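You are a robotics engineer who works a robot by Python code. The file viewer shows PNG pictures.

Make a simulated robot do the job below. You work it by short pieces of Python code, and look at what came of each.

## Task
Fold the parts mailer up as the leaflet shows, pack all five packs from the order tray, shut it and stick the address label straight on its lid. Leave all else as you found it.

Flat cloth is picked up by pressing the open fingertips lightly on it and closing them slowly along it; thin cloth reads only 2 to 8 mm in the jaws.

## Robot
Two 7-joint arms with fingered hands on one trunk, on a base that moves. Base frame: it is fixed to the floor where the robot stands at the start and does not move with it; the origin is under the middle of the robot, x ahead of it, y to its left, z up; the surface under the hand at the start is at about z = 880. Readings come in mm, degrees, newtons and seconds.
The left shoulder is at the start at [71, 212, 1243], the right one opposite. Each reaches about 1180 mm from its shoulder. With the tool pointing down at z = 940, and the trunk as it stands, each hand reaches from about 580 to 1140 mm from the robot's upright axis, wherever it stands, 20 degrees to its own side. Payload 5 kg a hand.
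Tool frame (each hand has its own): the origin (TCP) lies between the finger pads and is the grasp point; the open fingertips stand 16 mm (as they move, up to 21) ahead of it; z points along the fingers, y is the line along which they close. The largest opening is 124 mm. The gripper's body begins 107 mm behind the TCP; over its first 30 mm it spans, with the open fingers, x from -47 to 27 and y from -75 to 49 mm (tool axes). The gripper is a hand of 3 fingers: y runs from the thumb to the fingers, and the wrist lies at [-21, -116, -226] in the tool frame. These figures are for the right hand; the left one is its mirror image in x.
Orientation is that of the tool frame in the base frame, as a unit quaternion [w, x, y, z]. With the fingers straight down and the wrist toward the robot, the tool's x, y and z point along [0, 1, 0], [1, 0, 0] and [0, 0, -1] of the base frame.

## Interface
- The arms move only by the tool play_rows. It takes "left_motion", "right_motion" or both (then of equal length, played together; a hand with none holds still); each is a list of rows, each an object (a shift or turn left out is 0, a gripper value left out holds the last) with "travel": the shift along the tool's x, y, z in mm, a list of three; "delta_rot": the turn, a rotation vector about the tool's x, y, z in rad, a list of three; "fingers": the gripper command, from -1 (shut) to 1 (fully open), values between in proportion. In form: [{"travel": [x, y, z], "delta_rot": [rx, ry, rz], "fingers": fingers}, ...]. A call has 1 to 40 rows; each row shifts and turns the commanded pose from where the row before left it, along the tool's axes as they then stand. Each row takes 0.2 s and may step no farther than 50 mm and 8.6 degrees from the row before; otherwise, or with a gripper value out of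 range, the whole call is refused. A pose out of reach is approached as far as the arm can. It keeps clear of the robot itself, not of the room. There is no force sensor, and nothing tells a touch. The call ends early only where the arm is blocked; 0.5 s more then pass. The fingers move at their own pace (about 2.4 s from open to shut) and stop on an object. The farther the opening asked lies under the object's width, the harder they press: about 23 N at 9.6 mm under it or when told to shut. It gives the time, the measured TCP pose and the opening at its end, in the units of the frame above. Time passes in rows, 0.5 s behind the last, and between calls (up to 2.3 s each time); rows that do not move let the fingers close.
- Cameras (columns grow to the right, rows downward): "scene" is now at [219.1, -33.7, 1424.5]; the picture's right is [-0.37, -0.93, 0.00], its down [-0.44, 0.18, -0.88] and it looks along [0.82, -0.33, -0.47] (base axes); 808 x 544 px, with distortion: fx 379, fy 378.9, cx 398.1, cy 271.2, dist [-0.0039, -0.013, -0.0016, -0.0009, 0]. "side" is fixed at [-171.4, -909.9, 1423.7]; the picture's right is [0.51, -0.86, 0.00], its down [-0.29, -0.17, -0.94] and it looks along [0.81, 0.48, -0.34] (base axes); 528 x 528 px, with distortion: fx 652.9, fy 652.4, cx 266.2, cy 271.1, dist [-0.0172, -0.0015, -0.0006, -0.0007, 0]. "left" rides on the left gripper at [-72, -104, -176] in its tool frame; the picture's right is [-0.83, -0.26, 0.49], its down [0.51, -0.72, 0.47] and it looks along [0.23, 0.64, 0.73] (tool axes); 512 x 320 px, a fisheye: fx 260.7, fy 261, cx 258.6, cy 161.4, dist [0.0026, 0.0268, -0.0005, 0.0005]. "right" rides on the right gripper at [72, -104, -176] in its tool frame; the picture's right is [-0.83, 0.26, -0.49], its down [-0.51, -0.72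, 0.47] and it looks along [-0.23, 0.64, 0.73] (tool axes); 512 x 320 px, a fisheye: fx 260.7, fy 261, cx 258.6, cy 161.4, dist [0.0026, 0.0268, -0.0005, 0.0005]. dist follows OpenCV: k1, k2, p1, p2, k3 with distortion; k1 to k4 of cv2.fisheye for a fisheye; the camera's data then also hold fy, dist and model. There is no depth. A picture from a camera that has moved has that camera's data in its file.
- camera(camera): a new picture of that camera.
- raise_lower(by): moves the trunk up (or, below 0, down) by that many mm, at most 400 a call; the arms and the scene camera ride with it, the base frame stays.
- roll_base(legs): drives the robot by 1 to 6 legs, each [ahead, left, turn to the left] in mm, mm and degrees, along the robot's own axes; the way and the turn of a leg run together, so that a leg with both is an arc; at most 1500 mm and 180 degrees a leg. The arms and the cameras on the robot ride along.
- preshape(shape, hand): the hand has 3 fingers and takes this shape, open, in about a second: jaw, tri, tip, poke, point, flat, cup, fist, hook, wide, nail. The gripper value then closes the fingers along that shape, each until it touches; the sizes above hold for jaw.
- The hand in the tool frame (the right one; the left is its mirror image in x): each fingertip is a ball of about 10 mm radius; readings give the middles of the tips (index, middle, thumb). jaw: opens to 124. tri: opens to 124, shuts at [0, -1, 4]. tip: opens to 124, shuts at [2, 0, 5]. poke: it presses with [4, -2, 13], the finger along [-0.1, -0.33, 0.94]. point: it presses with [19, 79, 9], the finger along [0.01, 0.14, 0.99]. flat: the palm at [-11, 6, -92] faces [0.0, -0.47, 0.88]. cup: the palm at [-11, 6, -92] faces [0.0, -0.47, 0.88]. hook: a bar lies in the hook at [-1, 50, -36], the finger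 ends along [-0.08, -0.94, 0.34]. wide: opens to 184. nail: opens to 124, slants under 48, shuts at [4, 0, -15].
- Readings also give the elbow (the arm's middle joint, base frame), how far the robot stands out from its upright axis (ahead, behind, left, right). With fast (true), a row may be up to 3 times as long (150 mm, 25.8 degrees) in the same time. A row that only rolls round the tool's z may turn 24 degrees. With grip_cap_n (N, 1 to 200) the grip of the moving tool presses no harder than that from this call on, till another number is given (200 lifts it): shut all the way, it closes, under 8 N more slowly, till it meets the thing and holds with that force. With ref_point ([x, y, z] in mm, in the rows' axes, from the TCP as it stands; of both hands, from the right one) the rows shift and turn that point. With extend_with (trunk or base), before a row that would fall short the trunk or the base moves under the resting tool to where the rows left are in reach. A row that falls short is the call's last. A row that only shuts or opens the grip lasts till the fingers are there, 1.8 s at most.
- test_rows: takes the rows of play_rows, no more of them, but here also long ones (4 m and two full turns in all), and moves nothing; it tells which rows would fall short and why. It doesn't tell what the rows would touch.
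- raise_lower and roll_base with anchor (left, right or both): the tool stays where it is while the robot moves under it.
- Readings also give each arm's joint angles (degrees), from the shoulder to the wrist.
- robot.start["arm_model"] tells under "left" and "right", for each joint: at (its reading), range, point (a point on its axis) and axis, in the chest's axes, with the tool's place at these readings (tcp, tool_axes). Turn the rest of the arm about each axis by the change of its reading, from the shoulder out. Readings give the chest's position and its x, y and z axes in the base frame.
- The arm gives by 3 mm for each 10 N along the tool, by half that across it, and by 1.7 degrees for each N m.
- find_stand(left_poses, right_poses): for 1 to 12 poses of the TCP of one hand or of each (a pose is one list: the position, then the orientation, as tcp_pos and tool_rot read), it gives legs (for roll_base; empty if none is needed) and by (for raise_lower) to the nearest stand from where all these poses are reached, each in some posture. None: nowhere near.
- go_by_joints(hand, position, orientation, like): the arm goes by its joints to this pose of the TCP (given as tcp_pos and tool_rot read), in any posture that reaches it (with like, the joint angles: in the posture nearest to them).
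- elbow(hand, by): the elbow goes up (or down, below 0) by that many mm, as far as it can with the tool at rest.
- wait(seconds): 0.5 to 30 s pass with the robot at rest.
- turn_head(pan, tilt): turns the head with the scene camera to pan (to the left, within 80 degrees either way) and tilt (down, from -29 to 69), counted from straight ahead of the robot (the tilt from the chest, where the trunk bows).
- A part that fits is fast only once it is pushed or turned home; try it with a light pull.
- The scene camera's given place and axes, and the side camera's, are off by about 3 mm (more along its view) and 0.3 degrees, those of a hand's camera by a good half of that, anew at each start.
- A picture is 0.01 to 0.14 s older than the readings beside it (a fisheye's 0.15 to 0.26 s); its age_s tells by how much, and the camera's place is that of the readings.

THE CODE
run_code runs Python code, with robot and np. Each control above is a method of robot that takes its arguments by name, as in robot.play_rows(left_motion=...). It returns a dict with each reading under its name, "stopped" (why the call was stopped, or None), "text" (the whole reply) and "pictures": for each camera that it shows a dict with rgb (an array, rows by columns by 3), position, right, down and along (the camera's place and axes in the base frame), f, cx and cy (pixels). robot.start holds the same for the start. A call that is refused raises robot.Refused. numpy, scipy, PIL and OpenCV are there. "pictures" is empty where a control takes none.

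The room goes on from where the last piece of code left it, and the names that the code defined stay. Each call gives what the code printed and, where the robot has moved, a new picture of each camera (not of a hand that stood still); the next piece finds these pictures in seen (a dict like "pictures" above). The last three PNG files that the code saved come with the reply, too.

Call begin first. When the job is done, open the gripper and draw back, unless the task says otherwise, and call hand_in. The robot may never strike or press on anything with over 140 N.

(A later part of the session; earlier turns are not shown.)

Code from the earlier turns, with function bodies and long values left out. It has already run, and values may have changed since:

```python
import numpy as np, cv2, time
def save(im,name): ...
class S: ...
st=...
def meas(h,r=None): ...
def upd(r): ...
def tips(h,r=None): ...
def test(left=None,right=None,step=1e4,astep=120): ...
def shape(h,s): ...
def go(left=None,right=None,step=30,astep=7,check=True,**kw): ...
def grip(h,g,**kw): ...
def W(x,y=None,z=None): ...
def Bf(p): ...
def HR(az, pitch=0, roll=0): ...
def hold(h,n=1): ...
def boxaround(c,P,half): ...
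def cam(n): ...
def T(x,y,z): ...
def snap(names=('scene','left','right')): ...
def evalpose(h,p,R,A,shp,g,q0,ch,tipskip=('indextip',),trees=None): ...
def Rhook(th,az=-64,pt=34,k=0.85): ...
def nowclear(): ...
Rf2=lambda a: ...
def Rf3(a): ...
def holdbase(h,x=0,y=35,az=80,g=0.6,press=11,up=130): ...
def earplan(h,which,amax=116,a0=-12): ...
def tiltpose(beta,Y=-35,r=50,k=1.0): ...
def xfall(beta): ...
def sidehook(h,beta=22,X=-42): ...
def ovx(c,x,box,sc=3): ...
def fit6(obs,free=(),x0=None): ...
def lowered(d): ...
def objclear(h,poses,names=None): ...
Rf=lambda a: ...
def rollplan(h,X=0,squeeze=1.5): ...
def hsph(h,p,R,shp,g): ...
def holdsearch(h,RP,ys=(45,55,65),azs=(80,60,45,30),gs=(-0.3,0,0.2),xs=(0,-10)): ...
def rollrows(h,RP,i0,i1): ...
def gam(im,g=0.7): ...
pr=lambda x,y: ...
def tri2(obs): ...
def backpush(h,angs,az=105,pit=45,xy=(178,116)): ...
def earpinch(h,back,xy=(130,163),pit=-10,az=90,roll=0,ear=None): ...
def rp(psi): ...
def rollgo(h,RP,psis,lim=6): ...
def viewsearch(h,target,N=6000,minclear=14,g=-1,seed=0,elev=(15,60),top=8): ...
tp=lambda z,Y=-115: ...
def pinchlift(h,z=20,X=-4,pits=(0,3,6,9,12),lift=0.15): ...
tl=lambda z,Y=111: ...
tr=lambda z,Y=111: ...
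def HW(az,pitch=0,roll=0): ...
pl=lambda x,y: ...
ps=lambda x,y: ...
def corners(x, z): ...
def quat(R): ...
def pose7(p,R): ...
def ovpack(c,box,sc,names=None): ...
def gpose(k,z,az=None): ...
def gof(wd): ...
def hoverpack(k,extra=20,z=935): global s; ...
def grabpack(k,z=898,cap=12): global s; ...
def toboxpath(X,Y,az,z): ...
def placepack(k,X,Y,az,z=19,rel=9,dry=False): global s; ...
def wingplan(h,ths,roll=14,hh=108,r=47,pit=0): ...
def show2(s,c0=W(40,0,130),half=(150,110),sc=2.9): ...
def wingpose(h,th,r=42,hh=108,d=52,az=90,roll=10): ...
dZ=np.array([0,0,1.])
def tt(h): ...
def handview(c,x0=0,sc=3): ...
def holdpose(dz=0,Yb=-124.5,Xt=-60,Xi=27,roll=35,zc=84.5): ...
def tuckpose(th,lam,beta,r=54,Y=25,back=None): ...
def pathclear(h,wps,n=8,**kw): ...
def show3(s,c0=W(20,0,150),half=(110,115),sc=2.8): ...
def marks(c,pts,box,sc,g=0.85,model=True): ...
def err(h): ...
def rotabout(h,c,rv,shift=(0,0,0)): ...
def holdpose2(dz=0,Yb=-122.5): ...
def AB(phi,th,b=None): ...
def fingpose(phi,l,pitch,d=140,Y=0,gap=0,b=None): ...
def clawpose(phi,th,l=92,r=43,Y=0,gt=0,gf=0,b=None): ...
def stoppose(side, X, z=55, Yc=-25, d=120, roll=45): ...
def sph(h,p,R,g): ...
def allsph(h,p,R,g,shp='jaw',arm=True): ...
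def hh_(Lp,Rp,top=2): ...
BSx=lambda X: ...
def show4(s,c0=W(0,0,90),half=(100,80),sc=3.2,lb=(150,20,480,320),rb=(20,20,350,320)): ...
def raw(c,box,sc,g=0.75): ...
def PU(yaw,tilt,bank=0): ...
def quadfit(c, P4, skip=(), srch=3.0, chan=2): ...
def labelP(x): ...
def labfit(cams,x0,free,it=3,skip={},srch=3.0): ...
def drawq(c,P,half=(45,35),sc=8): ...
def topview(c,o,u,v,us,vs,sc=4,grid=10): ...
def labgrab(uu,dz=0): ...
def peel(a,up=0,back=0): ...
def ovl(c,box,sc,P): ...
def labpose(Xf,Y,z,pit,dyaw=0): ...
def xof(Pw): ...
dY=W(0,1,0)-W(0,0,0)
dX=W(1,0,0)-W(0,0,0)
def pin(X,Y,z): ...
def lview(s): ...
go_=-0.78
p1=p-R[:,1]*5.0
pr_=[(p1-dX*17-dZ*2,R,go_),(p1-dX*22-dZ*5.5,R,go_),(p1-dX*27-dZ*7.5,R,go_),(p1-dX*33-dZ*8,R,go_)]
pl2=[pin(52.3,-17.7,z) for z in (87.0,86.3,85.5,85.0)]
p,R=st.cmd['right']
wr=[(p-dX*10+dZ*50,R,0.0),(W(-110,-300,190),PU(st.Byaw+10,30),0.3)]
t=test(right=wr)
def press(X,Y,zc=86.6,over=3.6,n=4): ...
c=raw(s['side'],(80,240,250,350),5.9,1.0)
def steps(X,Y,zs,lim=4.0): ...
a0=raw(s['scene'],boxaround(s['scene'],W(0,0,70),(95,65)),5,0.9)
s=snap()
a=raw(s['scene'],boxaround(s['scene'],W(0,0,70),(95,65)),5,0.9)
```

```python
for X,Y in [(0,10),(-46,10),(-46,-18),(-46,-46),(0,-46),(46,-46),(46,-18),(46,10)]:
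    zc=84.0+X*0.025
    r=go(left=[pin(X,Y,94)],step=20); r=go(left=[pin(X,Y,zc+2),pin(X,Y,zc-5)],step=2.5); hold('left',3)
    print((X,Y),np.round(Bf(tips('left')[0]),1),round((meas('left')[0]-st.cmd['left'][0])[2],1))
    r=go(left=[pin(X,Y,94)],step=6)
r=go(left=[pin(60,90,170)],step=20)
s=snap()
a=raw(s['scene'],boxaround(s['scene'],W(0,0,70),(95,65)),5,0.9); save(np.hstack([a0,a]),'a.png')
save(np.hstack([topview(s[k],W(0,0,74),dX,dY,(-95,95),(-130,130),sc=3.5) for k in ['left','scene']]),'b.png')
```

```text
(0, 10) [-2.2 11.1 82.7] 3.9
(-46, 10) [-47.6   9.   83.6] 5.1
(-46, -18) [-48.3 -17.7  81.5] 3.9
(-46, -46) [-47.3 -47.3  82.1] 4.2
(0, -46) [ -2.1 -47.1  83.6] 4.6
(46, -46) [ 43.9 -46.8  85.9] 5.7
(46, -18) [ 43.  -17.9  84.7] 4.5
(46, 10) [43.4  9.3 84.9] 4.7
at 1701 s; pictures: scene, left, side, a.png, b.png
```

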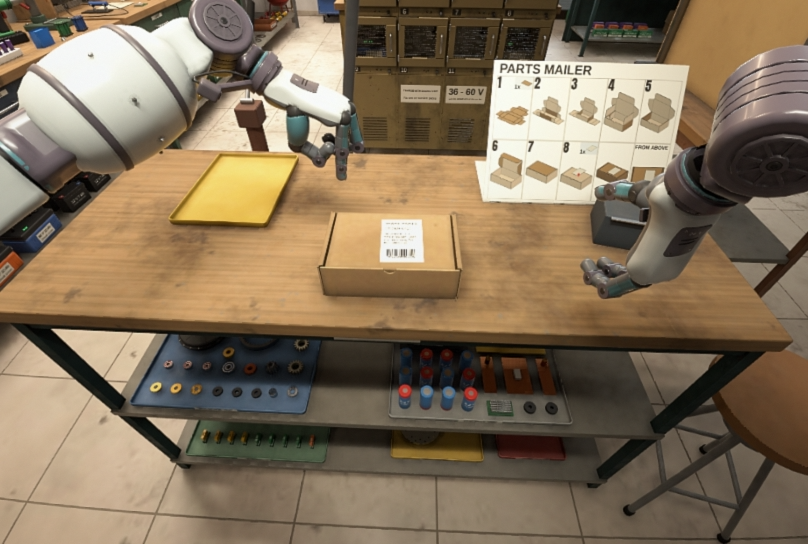

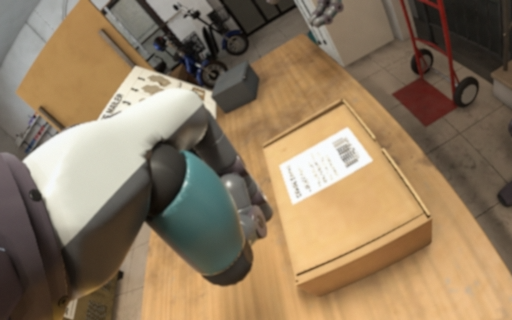

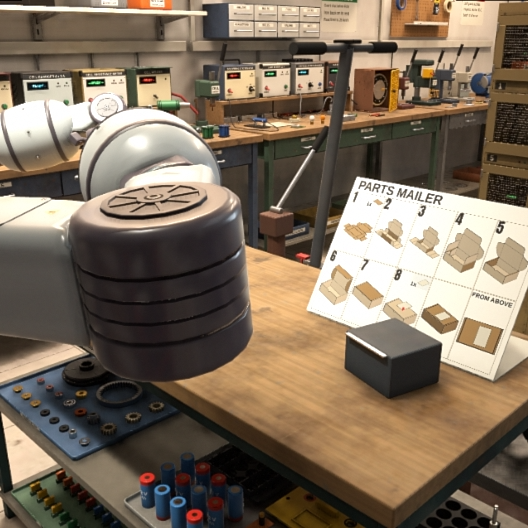

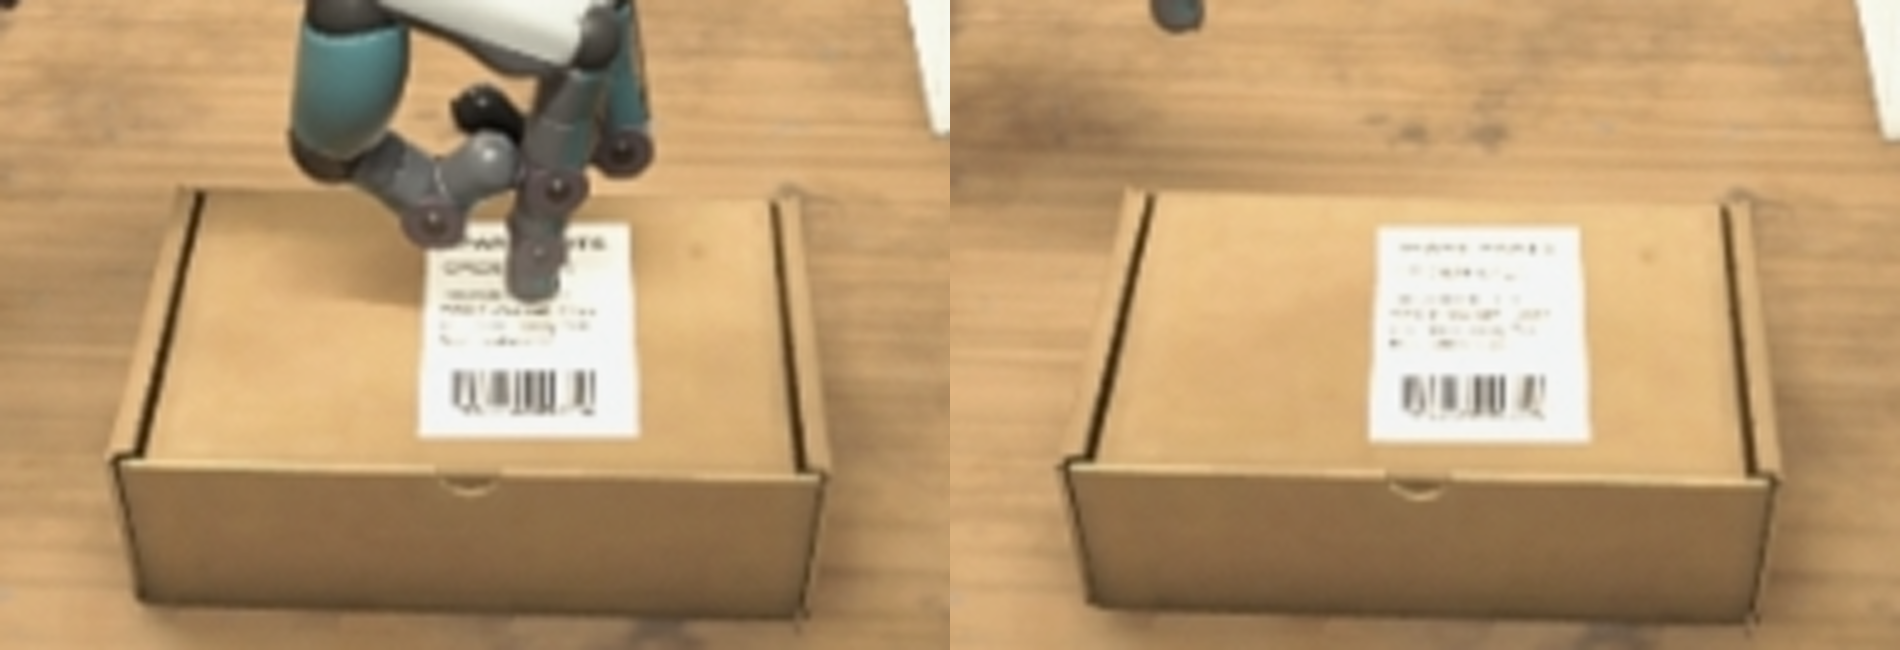

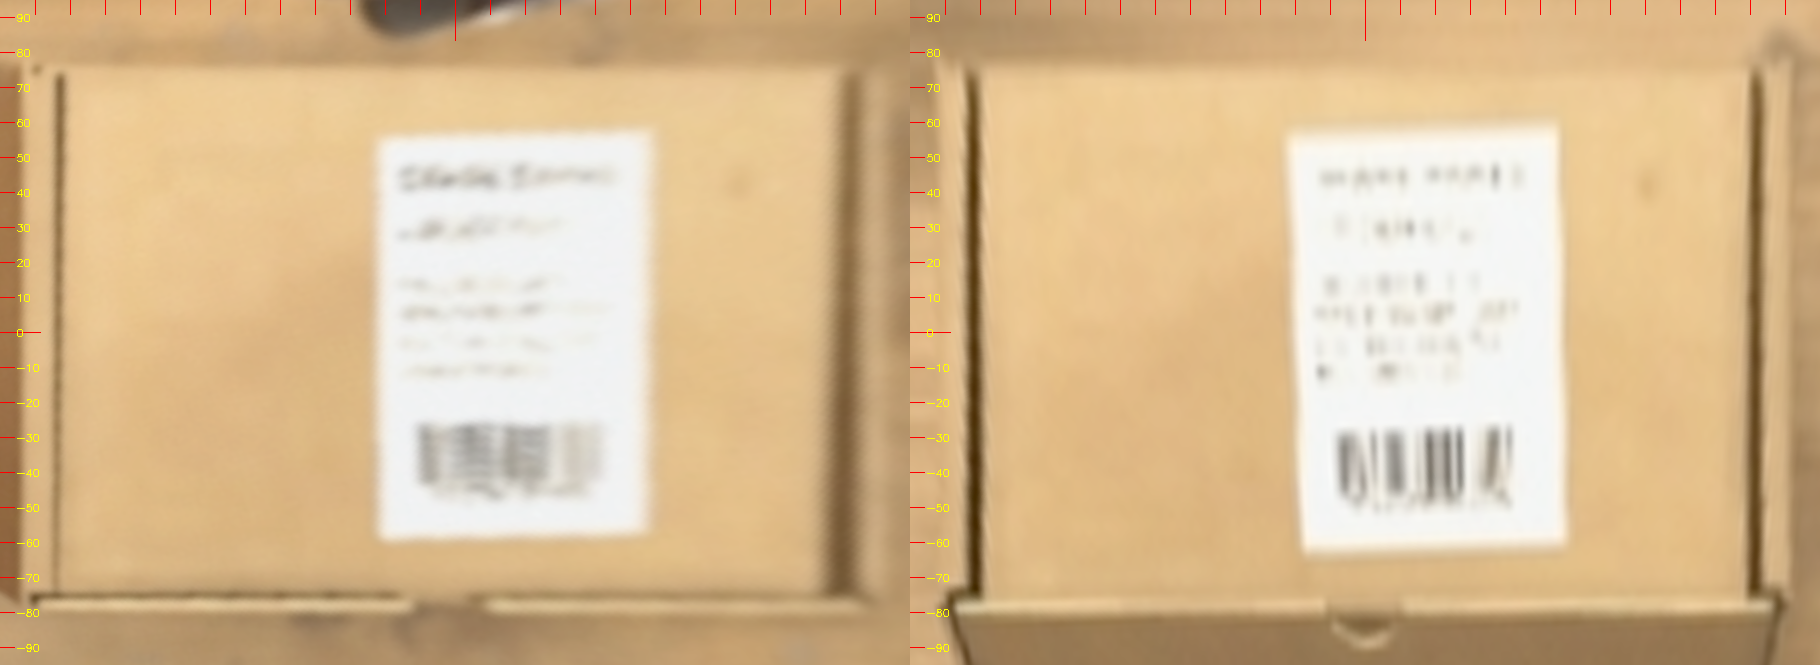

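```python
s0=s
bp=holdpose(Yb=-121.75-10.5-12,Xt=-35,Xi=58,roll=40,zc=52); bp1=holdpose(Yb=-121.75-10.5-0.5,Xt=-35,Xi=58,roll=40,zc=52)
wr=[(W(-60,-300,220),HR(110,-10,-20),0.2),(W(-20,-260,190),HR(40,0,5),0.2),(bp[0]-dY*30+dZ*50,bp[1],bp[2]),bp,bp1]
pathclear('right',wr); t=test(right=wr); print(t[:40]); assert 'every row' in t
r=go(right=wr[:4],step=25); r=go(right=wr[4:],step=4); err('right')
s1=snap()
r=go(left=[pin(42,-12,96)],step=20); r=go(left=[pin(42,-12,87),pin(42,-12,81.8)],step=2.5); err('left')
r=go(left=[pin(42,-22,81.8)],step=1.5); err('left'); err('right')
r=go(left=[pin(42,-22,96)],step=6); r=go(left=[pin(60,90,170)],step=20)
s=snap()
save(np.hstack([topview(q['scene'],W(0,0,73),dX,dY,(-95,95),(-130,130),sc=3.5) for q in [s1,s]]),'b.png')
for q in [s0,s1,s]:
    y,rm,n=labfit({'scene':q['scene']},[*W(-1,-18,73.5),st.Byaw+1.3,58.2,38.5,-1.7,0],[0,1,3]); print(np.round(Bf(y[:3]),2),round(y[3]-st.Byaw,2),round(rm,2),n)
```

```text
right clear: [('thumbtip/sR', 1, 39), ('indextip/sR', 1, 39), ('indextip/eBR', 6, 39), ('index1/sR', 8, 39)]
right {'leaflet': (163, 'middle0', 31), 'disp': (162, 'palm', 23), 'table(arm)': (160, 'wristj', 37)}
every row is in reach
right fingertips a
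right err [0.6 0.9 1.4] rot [-0.   0.1 -0. ] tips [[57.6, -131.9, 53.7], [54.4, -150.4, 37.8], [-34.6, -131.4, 52.6]] open 71.9
left err [ 0.1 -1.8  3.4] rot [-0.1 -0.   0.1] tips [[40.9, -13.7, 85.7], [57.9, 3.1, 144.5], [35.8, 1.8, 137.3]] open 0.0
left err [-0.1 -0.3  3.3] rot [-0.2  0.1  0.1] tips [[41.3, -22.7, 85.2], [57.9, -5.4, 144.4], [35.8, -6.7, 137.2]] open 0.0
right err [0.5 1.7 0.5] rot [ 0.   0.  -0.2] tips [[57.5, -131.2, 52.9], [54.3, -149.7, 37.0], [-35.0, -130.7, 52.0]] open 70.2
[ -1.2 -18.1  73.5] 1.53 0.2 68
[ -1.  -15.7  73.5] 1.09 0.22 68
[ -0.  -15.4  73.5] 1.1 0.2 68
at 1718 s; pictures: scene, right, side, b.png
```

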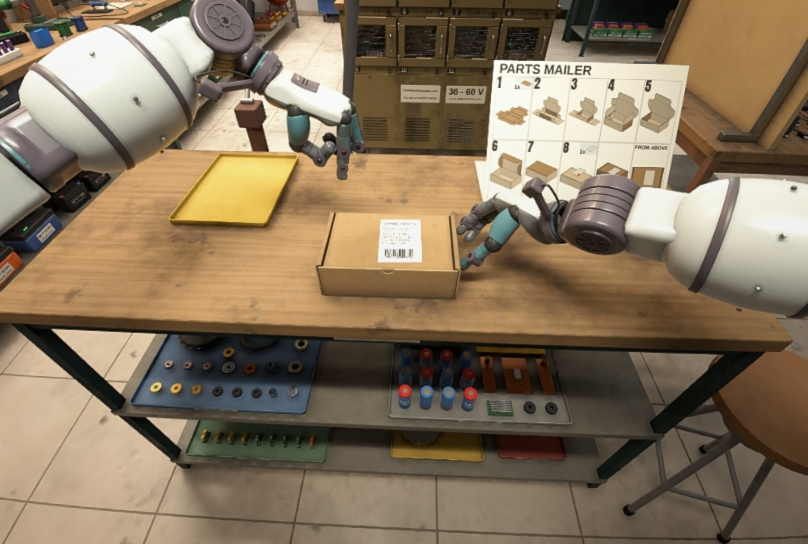

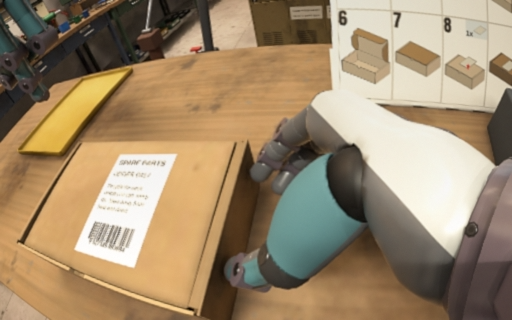

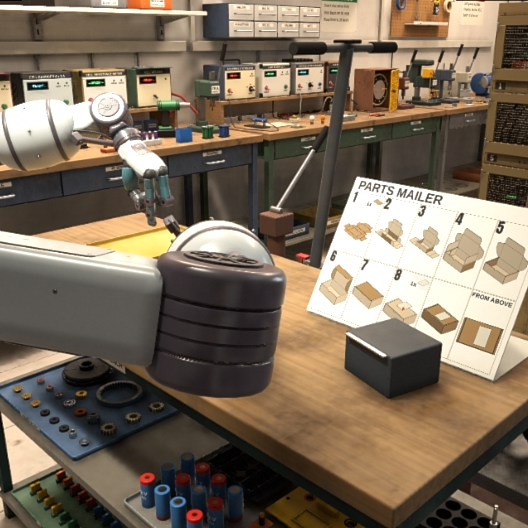

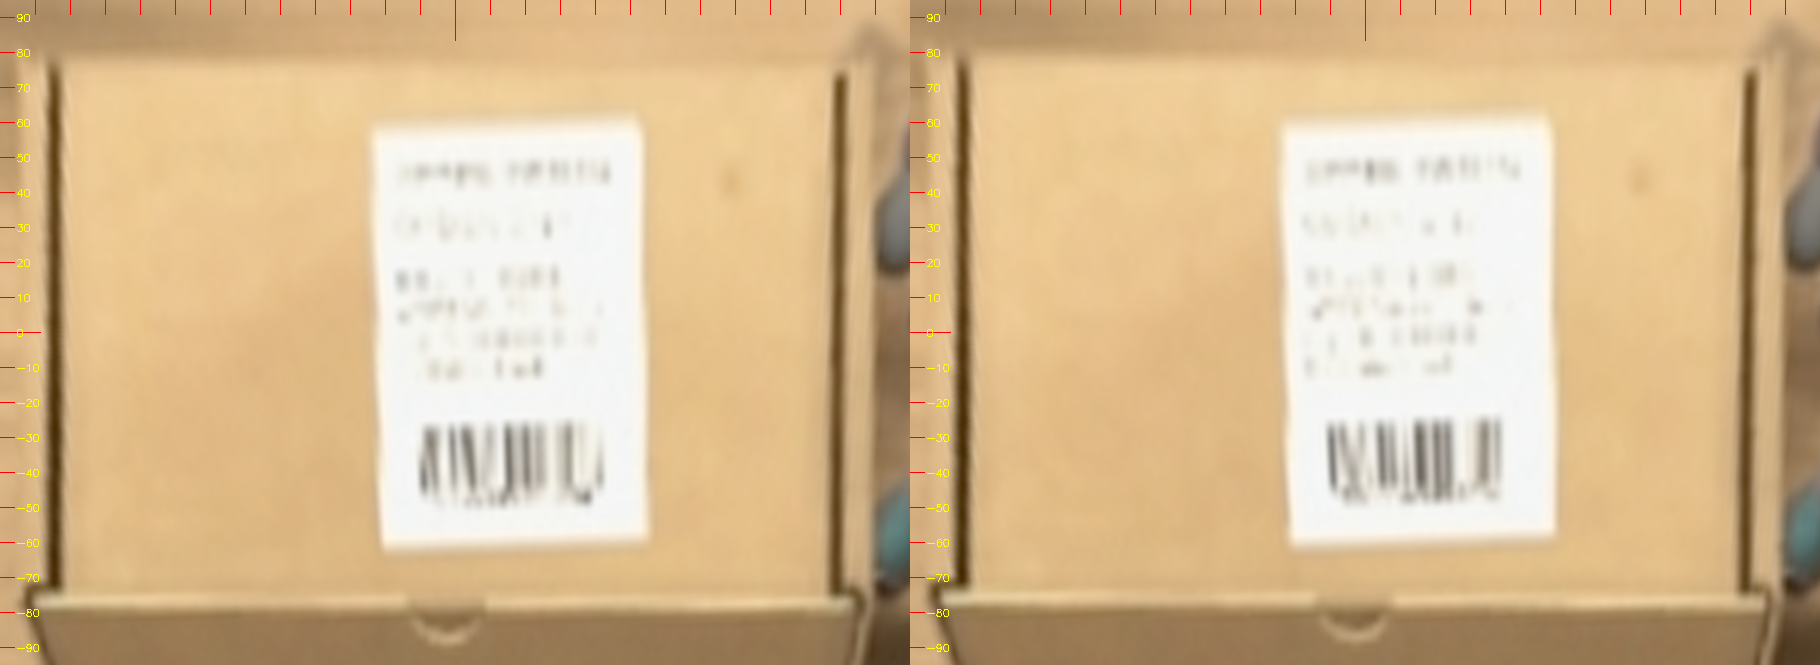

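```python
p,R=st.cmd['right']
wr=[(p-dY*25+dZ*10,R,0.3),(p-dY*60+dZ*110,R,0.6),(W(-130,-300,330),HR(40,0,0),1.0)]
pathclear('right',wr); t=test(right=wr); print(t[:40]); assert 'every row' in t
wl=[(W(-110,280,330),HR(-45,0,0),-1)]
t=test(left=wl); print(t[:40]); assert 'every row' in t
r=go(right=wr,step=20); r=go(left=wl,step=25); shape('left','jaw'); grip('left',1.0)
upd(robot.wait(seconds=20))
s=snap(); s['side']=cam('side')
a=raw(s['scene'],boxaround(s['scene'],W(0,0,70),(95,65)),5,0.9); c=raw(s['side'],(80,240,250,350),5.9,1.0); save(np.hstack([a[:645],c[:645]]),'a.png')
s_0=robot.start['pictures']
save(np.hstack([s_0['side']['rgb'],s['side']['rgb']]),'b.png')
save(np.hstack([topview(c_,T(0,0,0)+np.array([0,0,0.]),T(1,0,0)-T(0,0,0),T(0,1,0)-T(0,0,0),(-20,620),(-700,750),sc=0.66,grid=100) for c_ in [s_0['scene'],s['scene']]]),'c.png')
print(st.last['left_opening'],st.last['right_opening'],st.last['left_tcp_pos'],st.last['right_tcp_pos'])
```

```text
right clear: [('thumbtip/sR', 3, 0), ('indextip/sR', 7, 0), ('thumbtip/eFR', 7, 0), ('indextip/back', 10, 0)]
right {'leaflet': (165, 'middle0', 0), 'disp': (159, 'palm', 7), 'table(arm)': (162, 'wristj', 0)}
every row is in reach
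right fingertips a
every row is in reach
left fingertips at
116.7 117.9 [743.6, 212.9, 1210.2] [585.4, -340.2, 1212.0]
at 1747 s; pictures: scene, right, left, side, a.png, b.png, c.png
```

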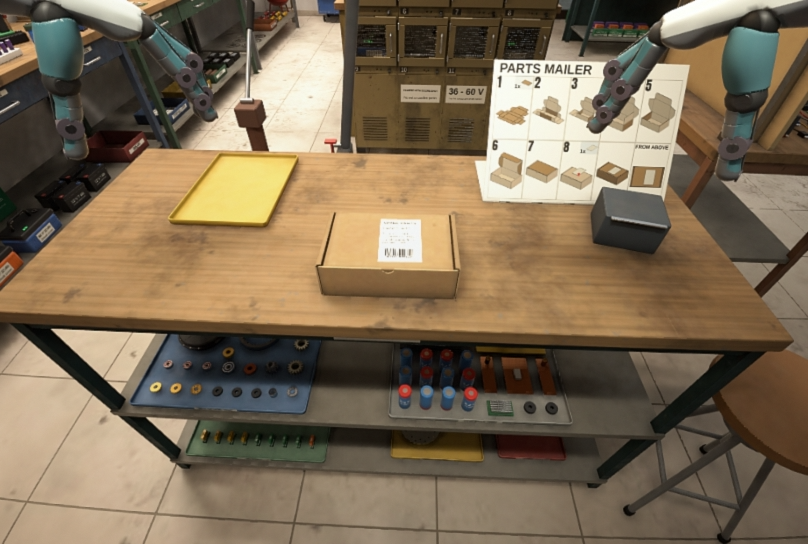

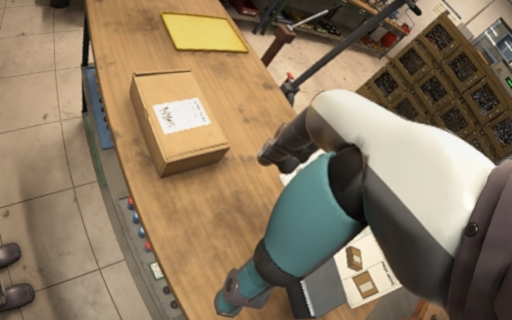

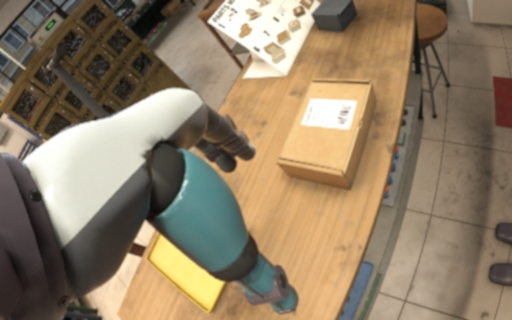

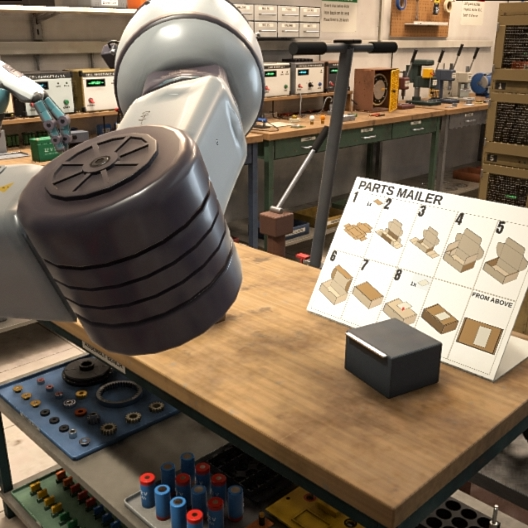

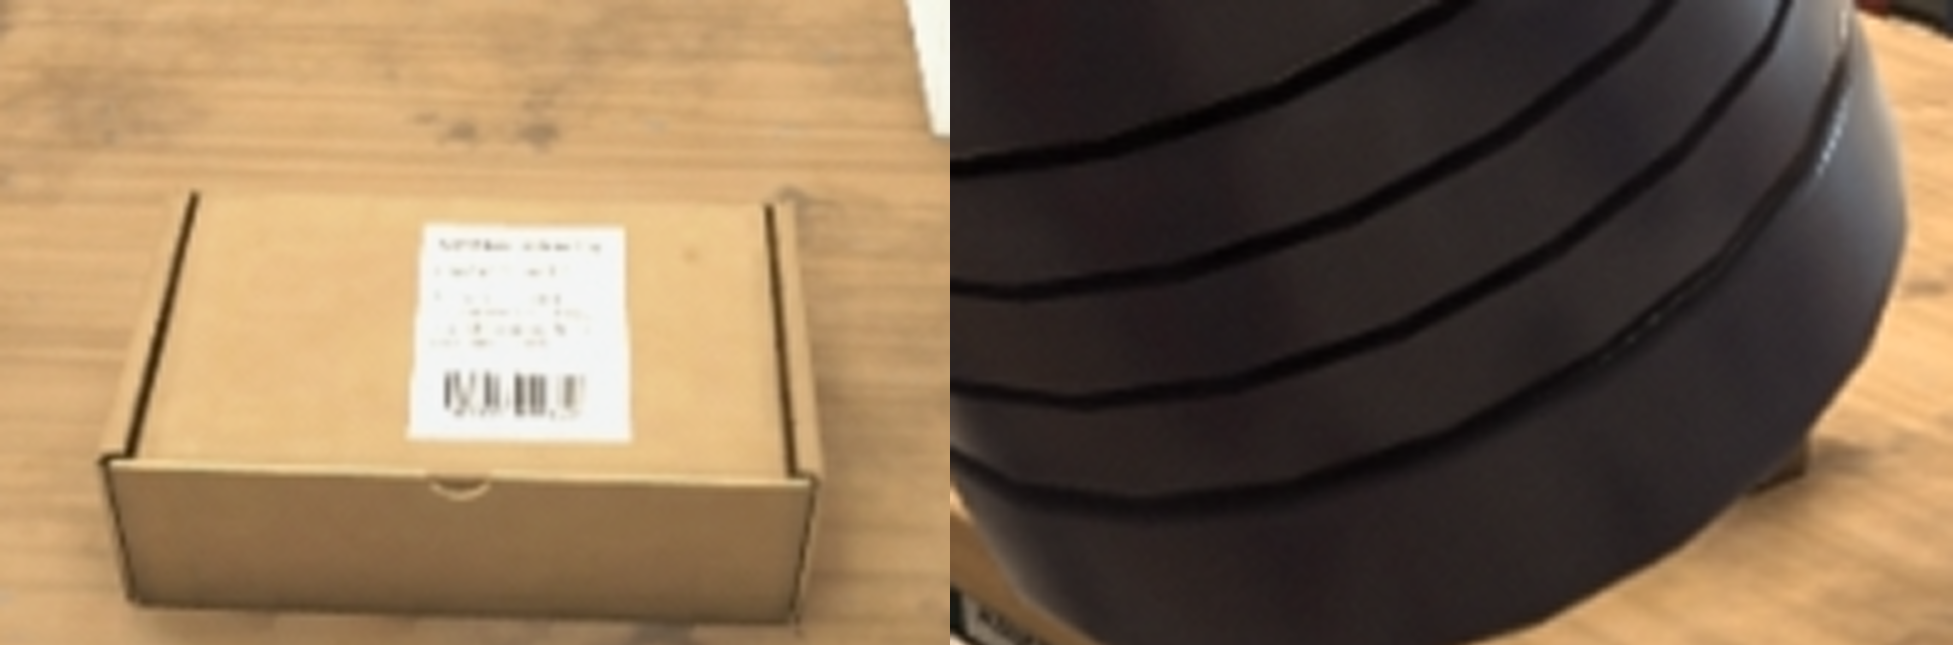

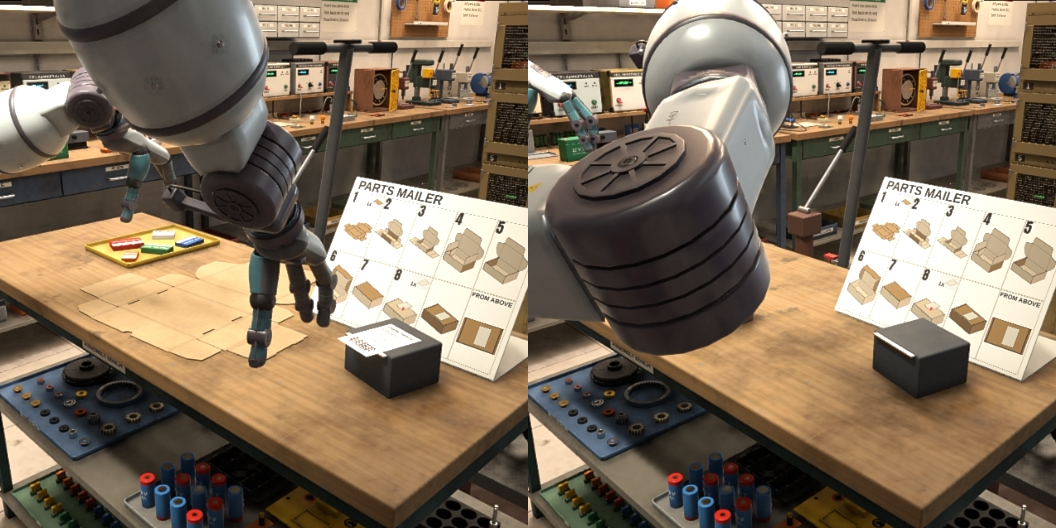

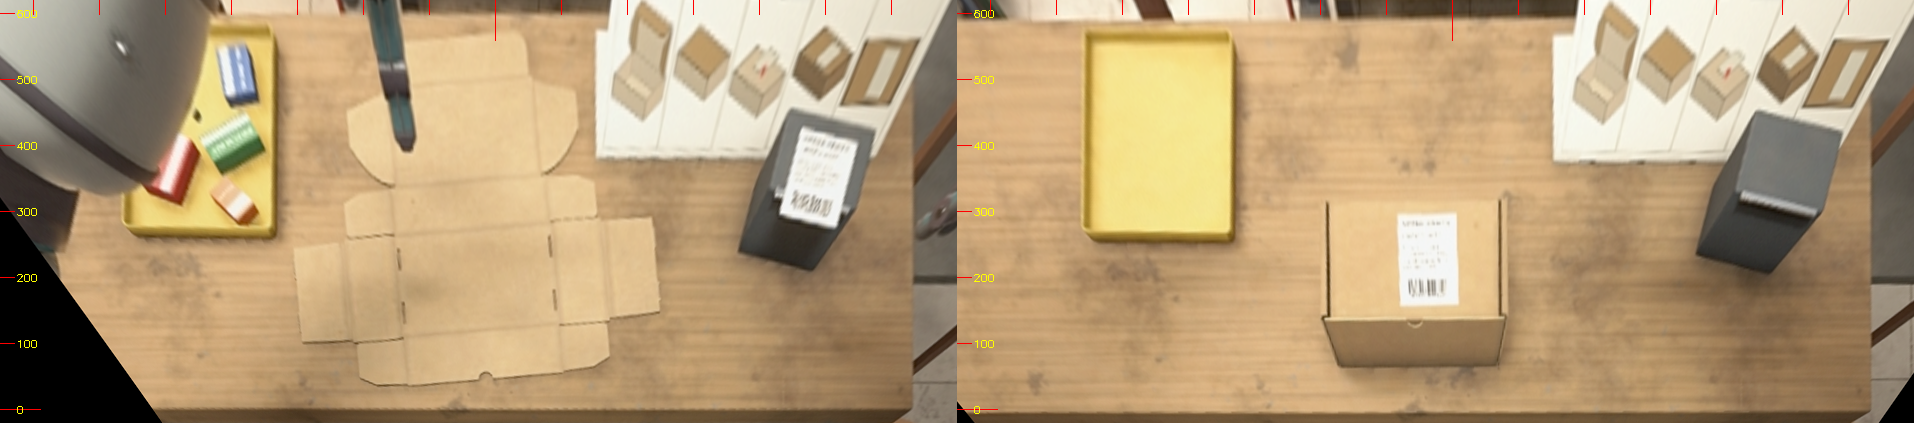

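Request:
hand_in()

```text
Handed in.
```

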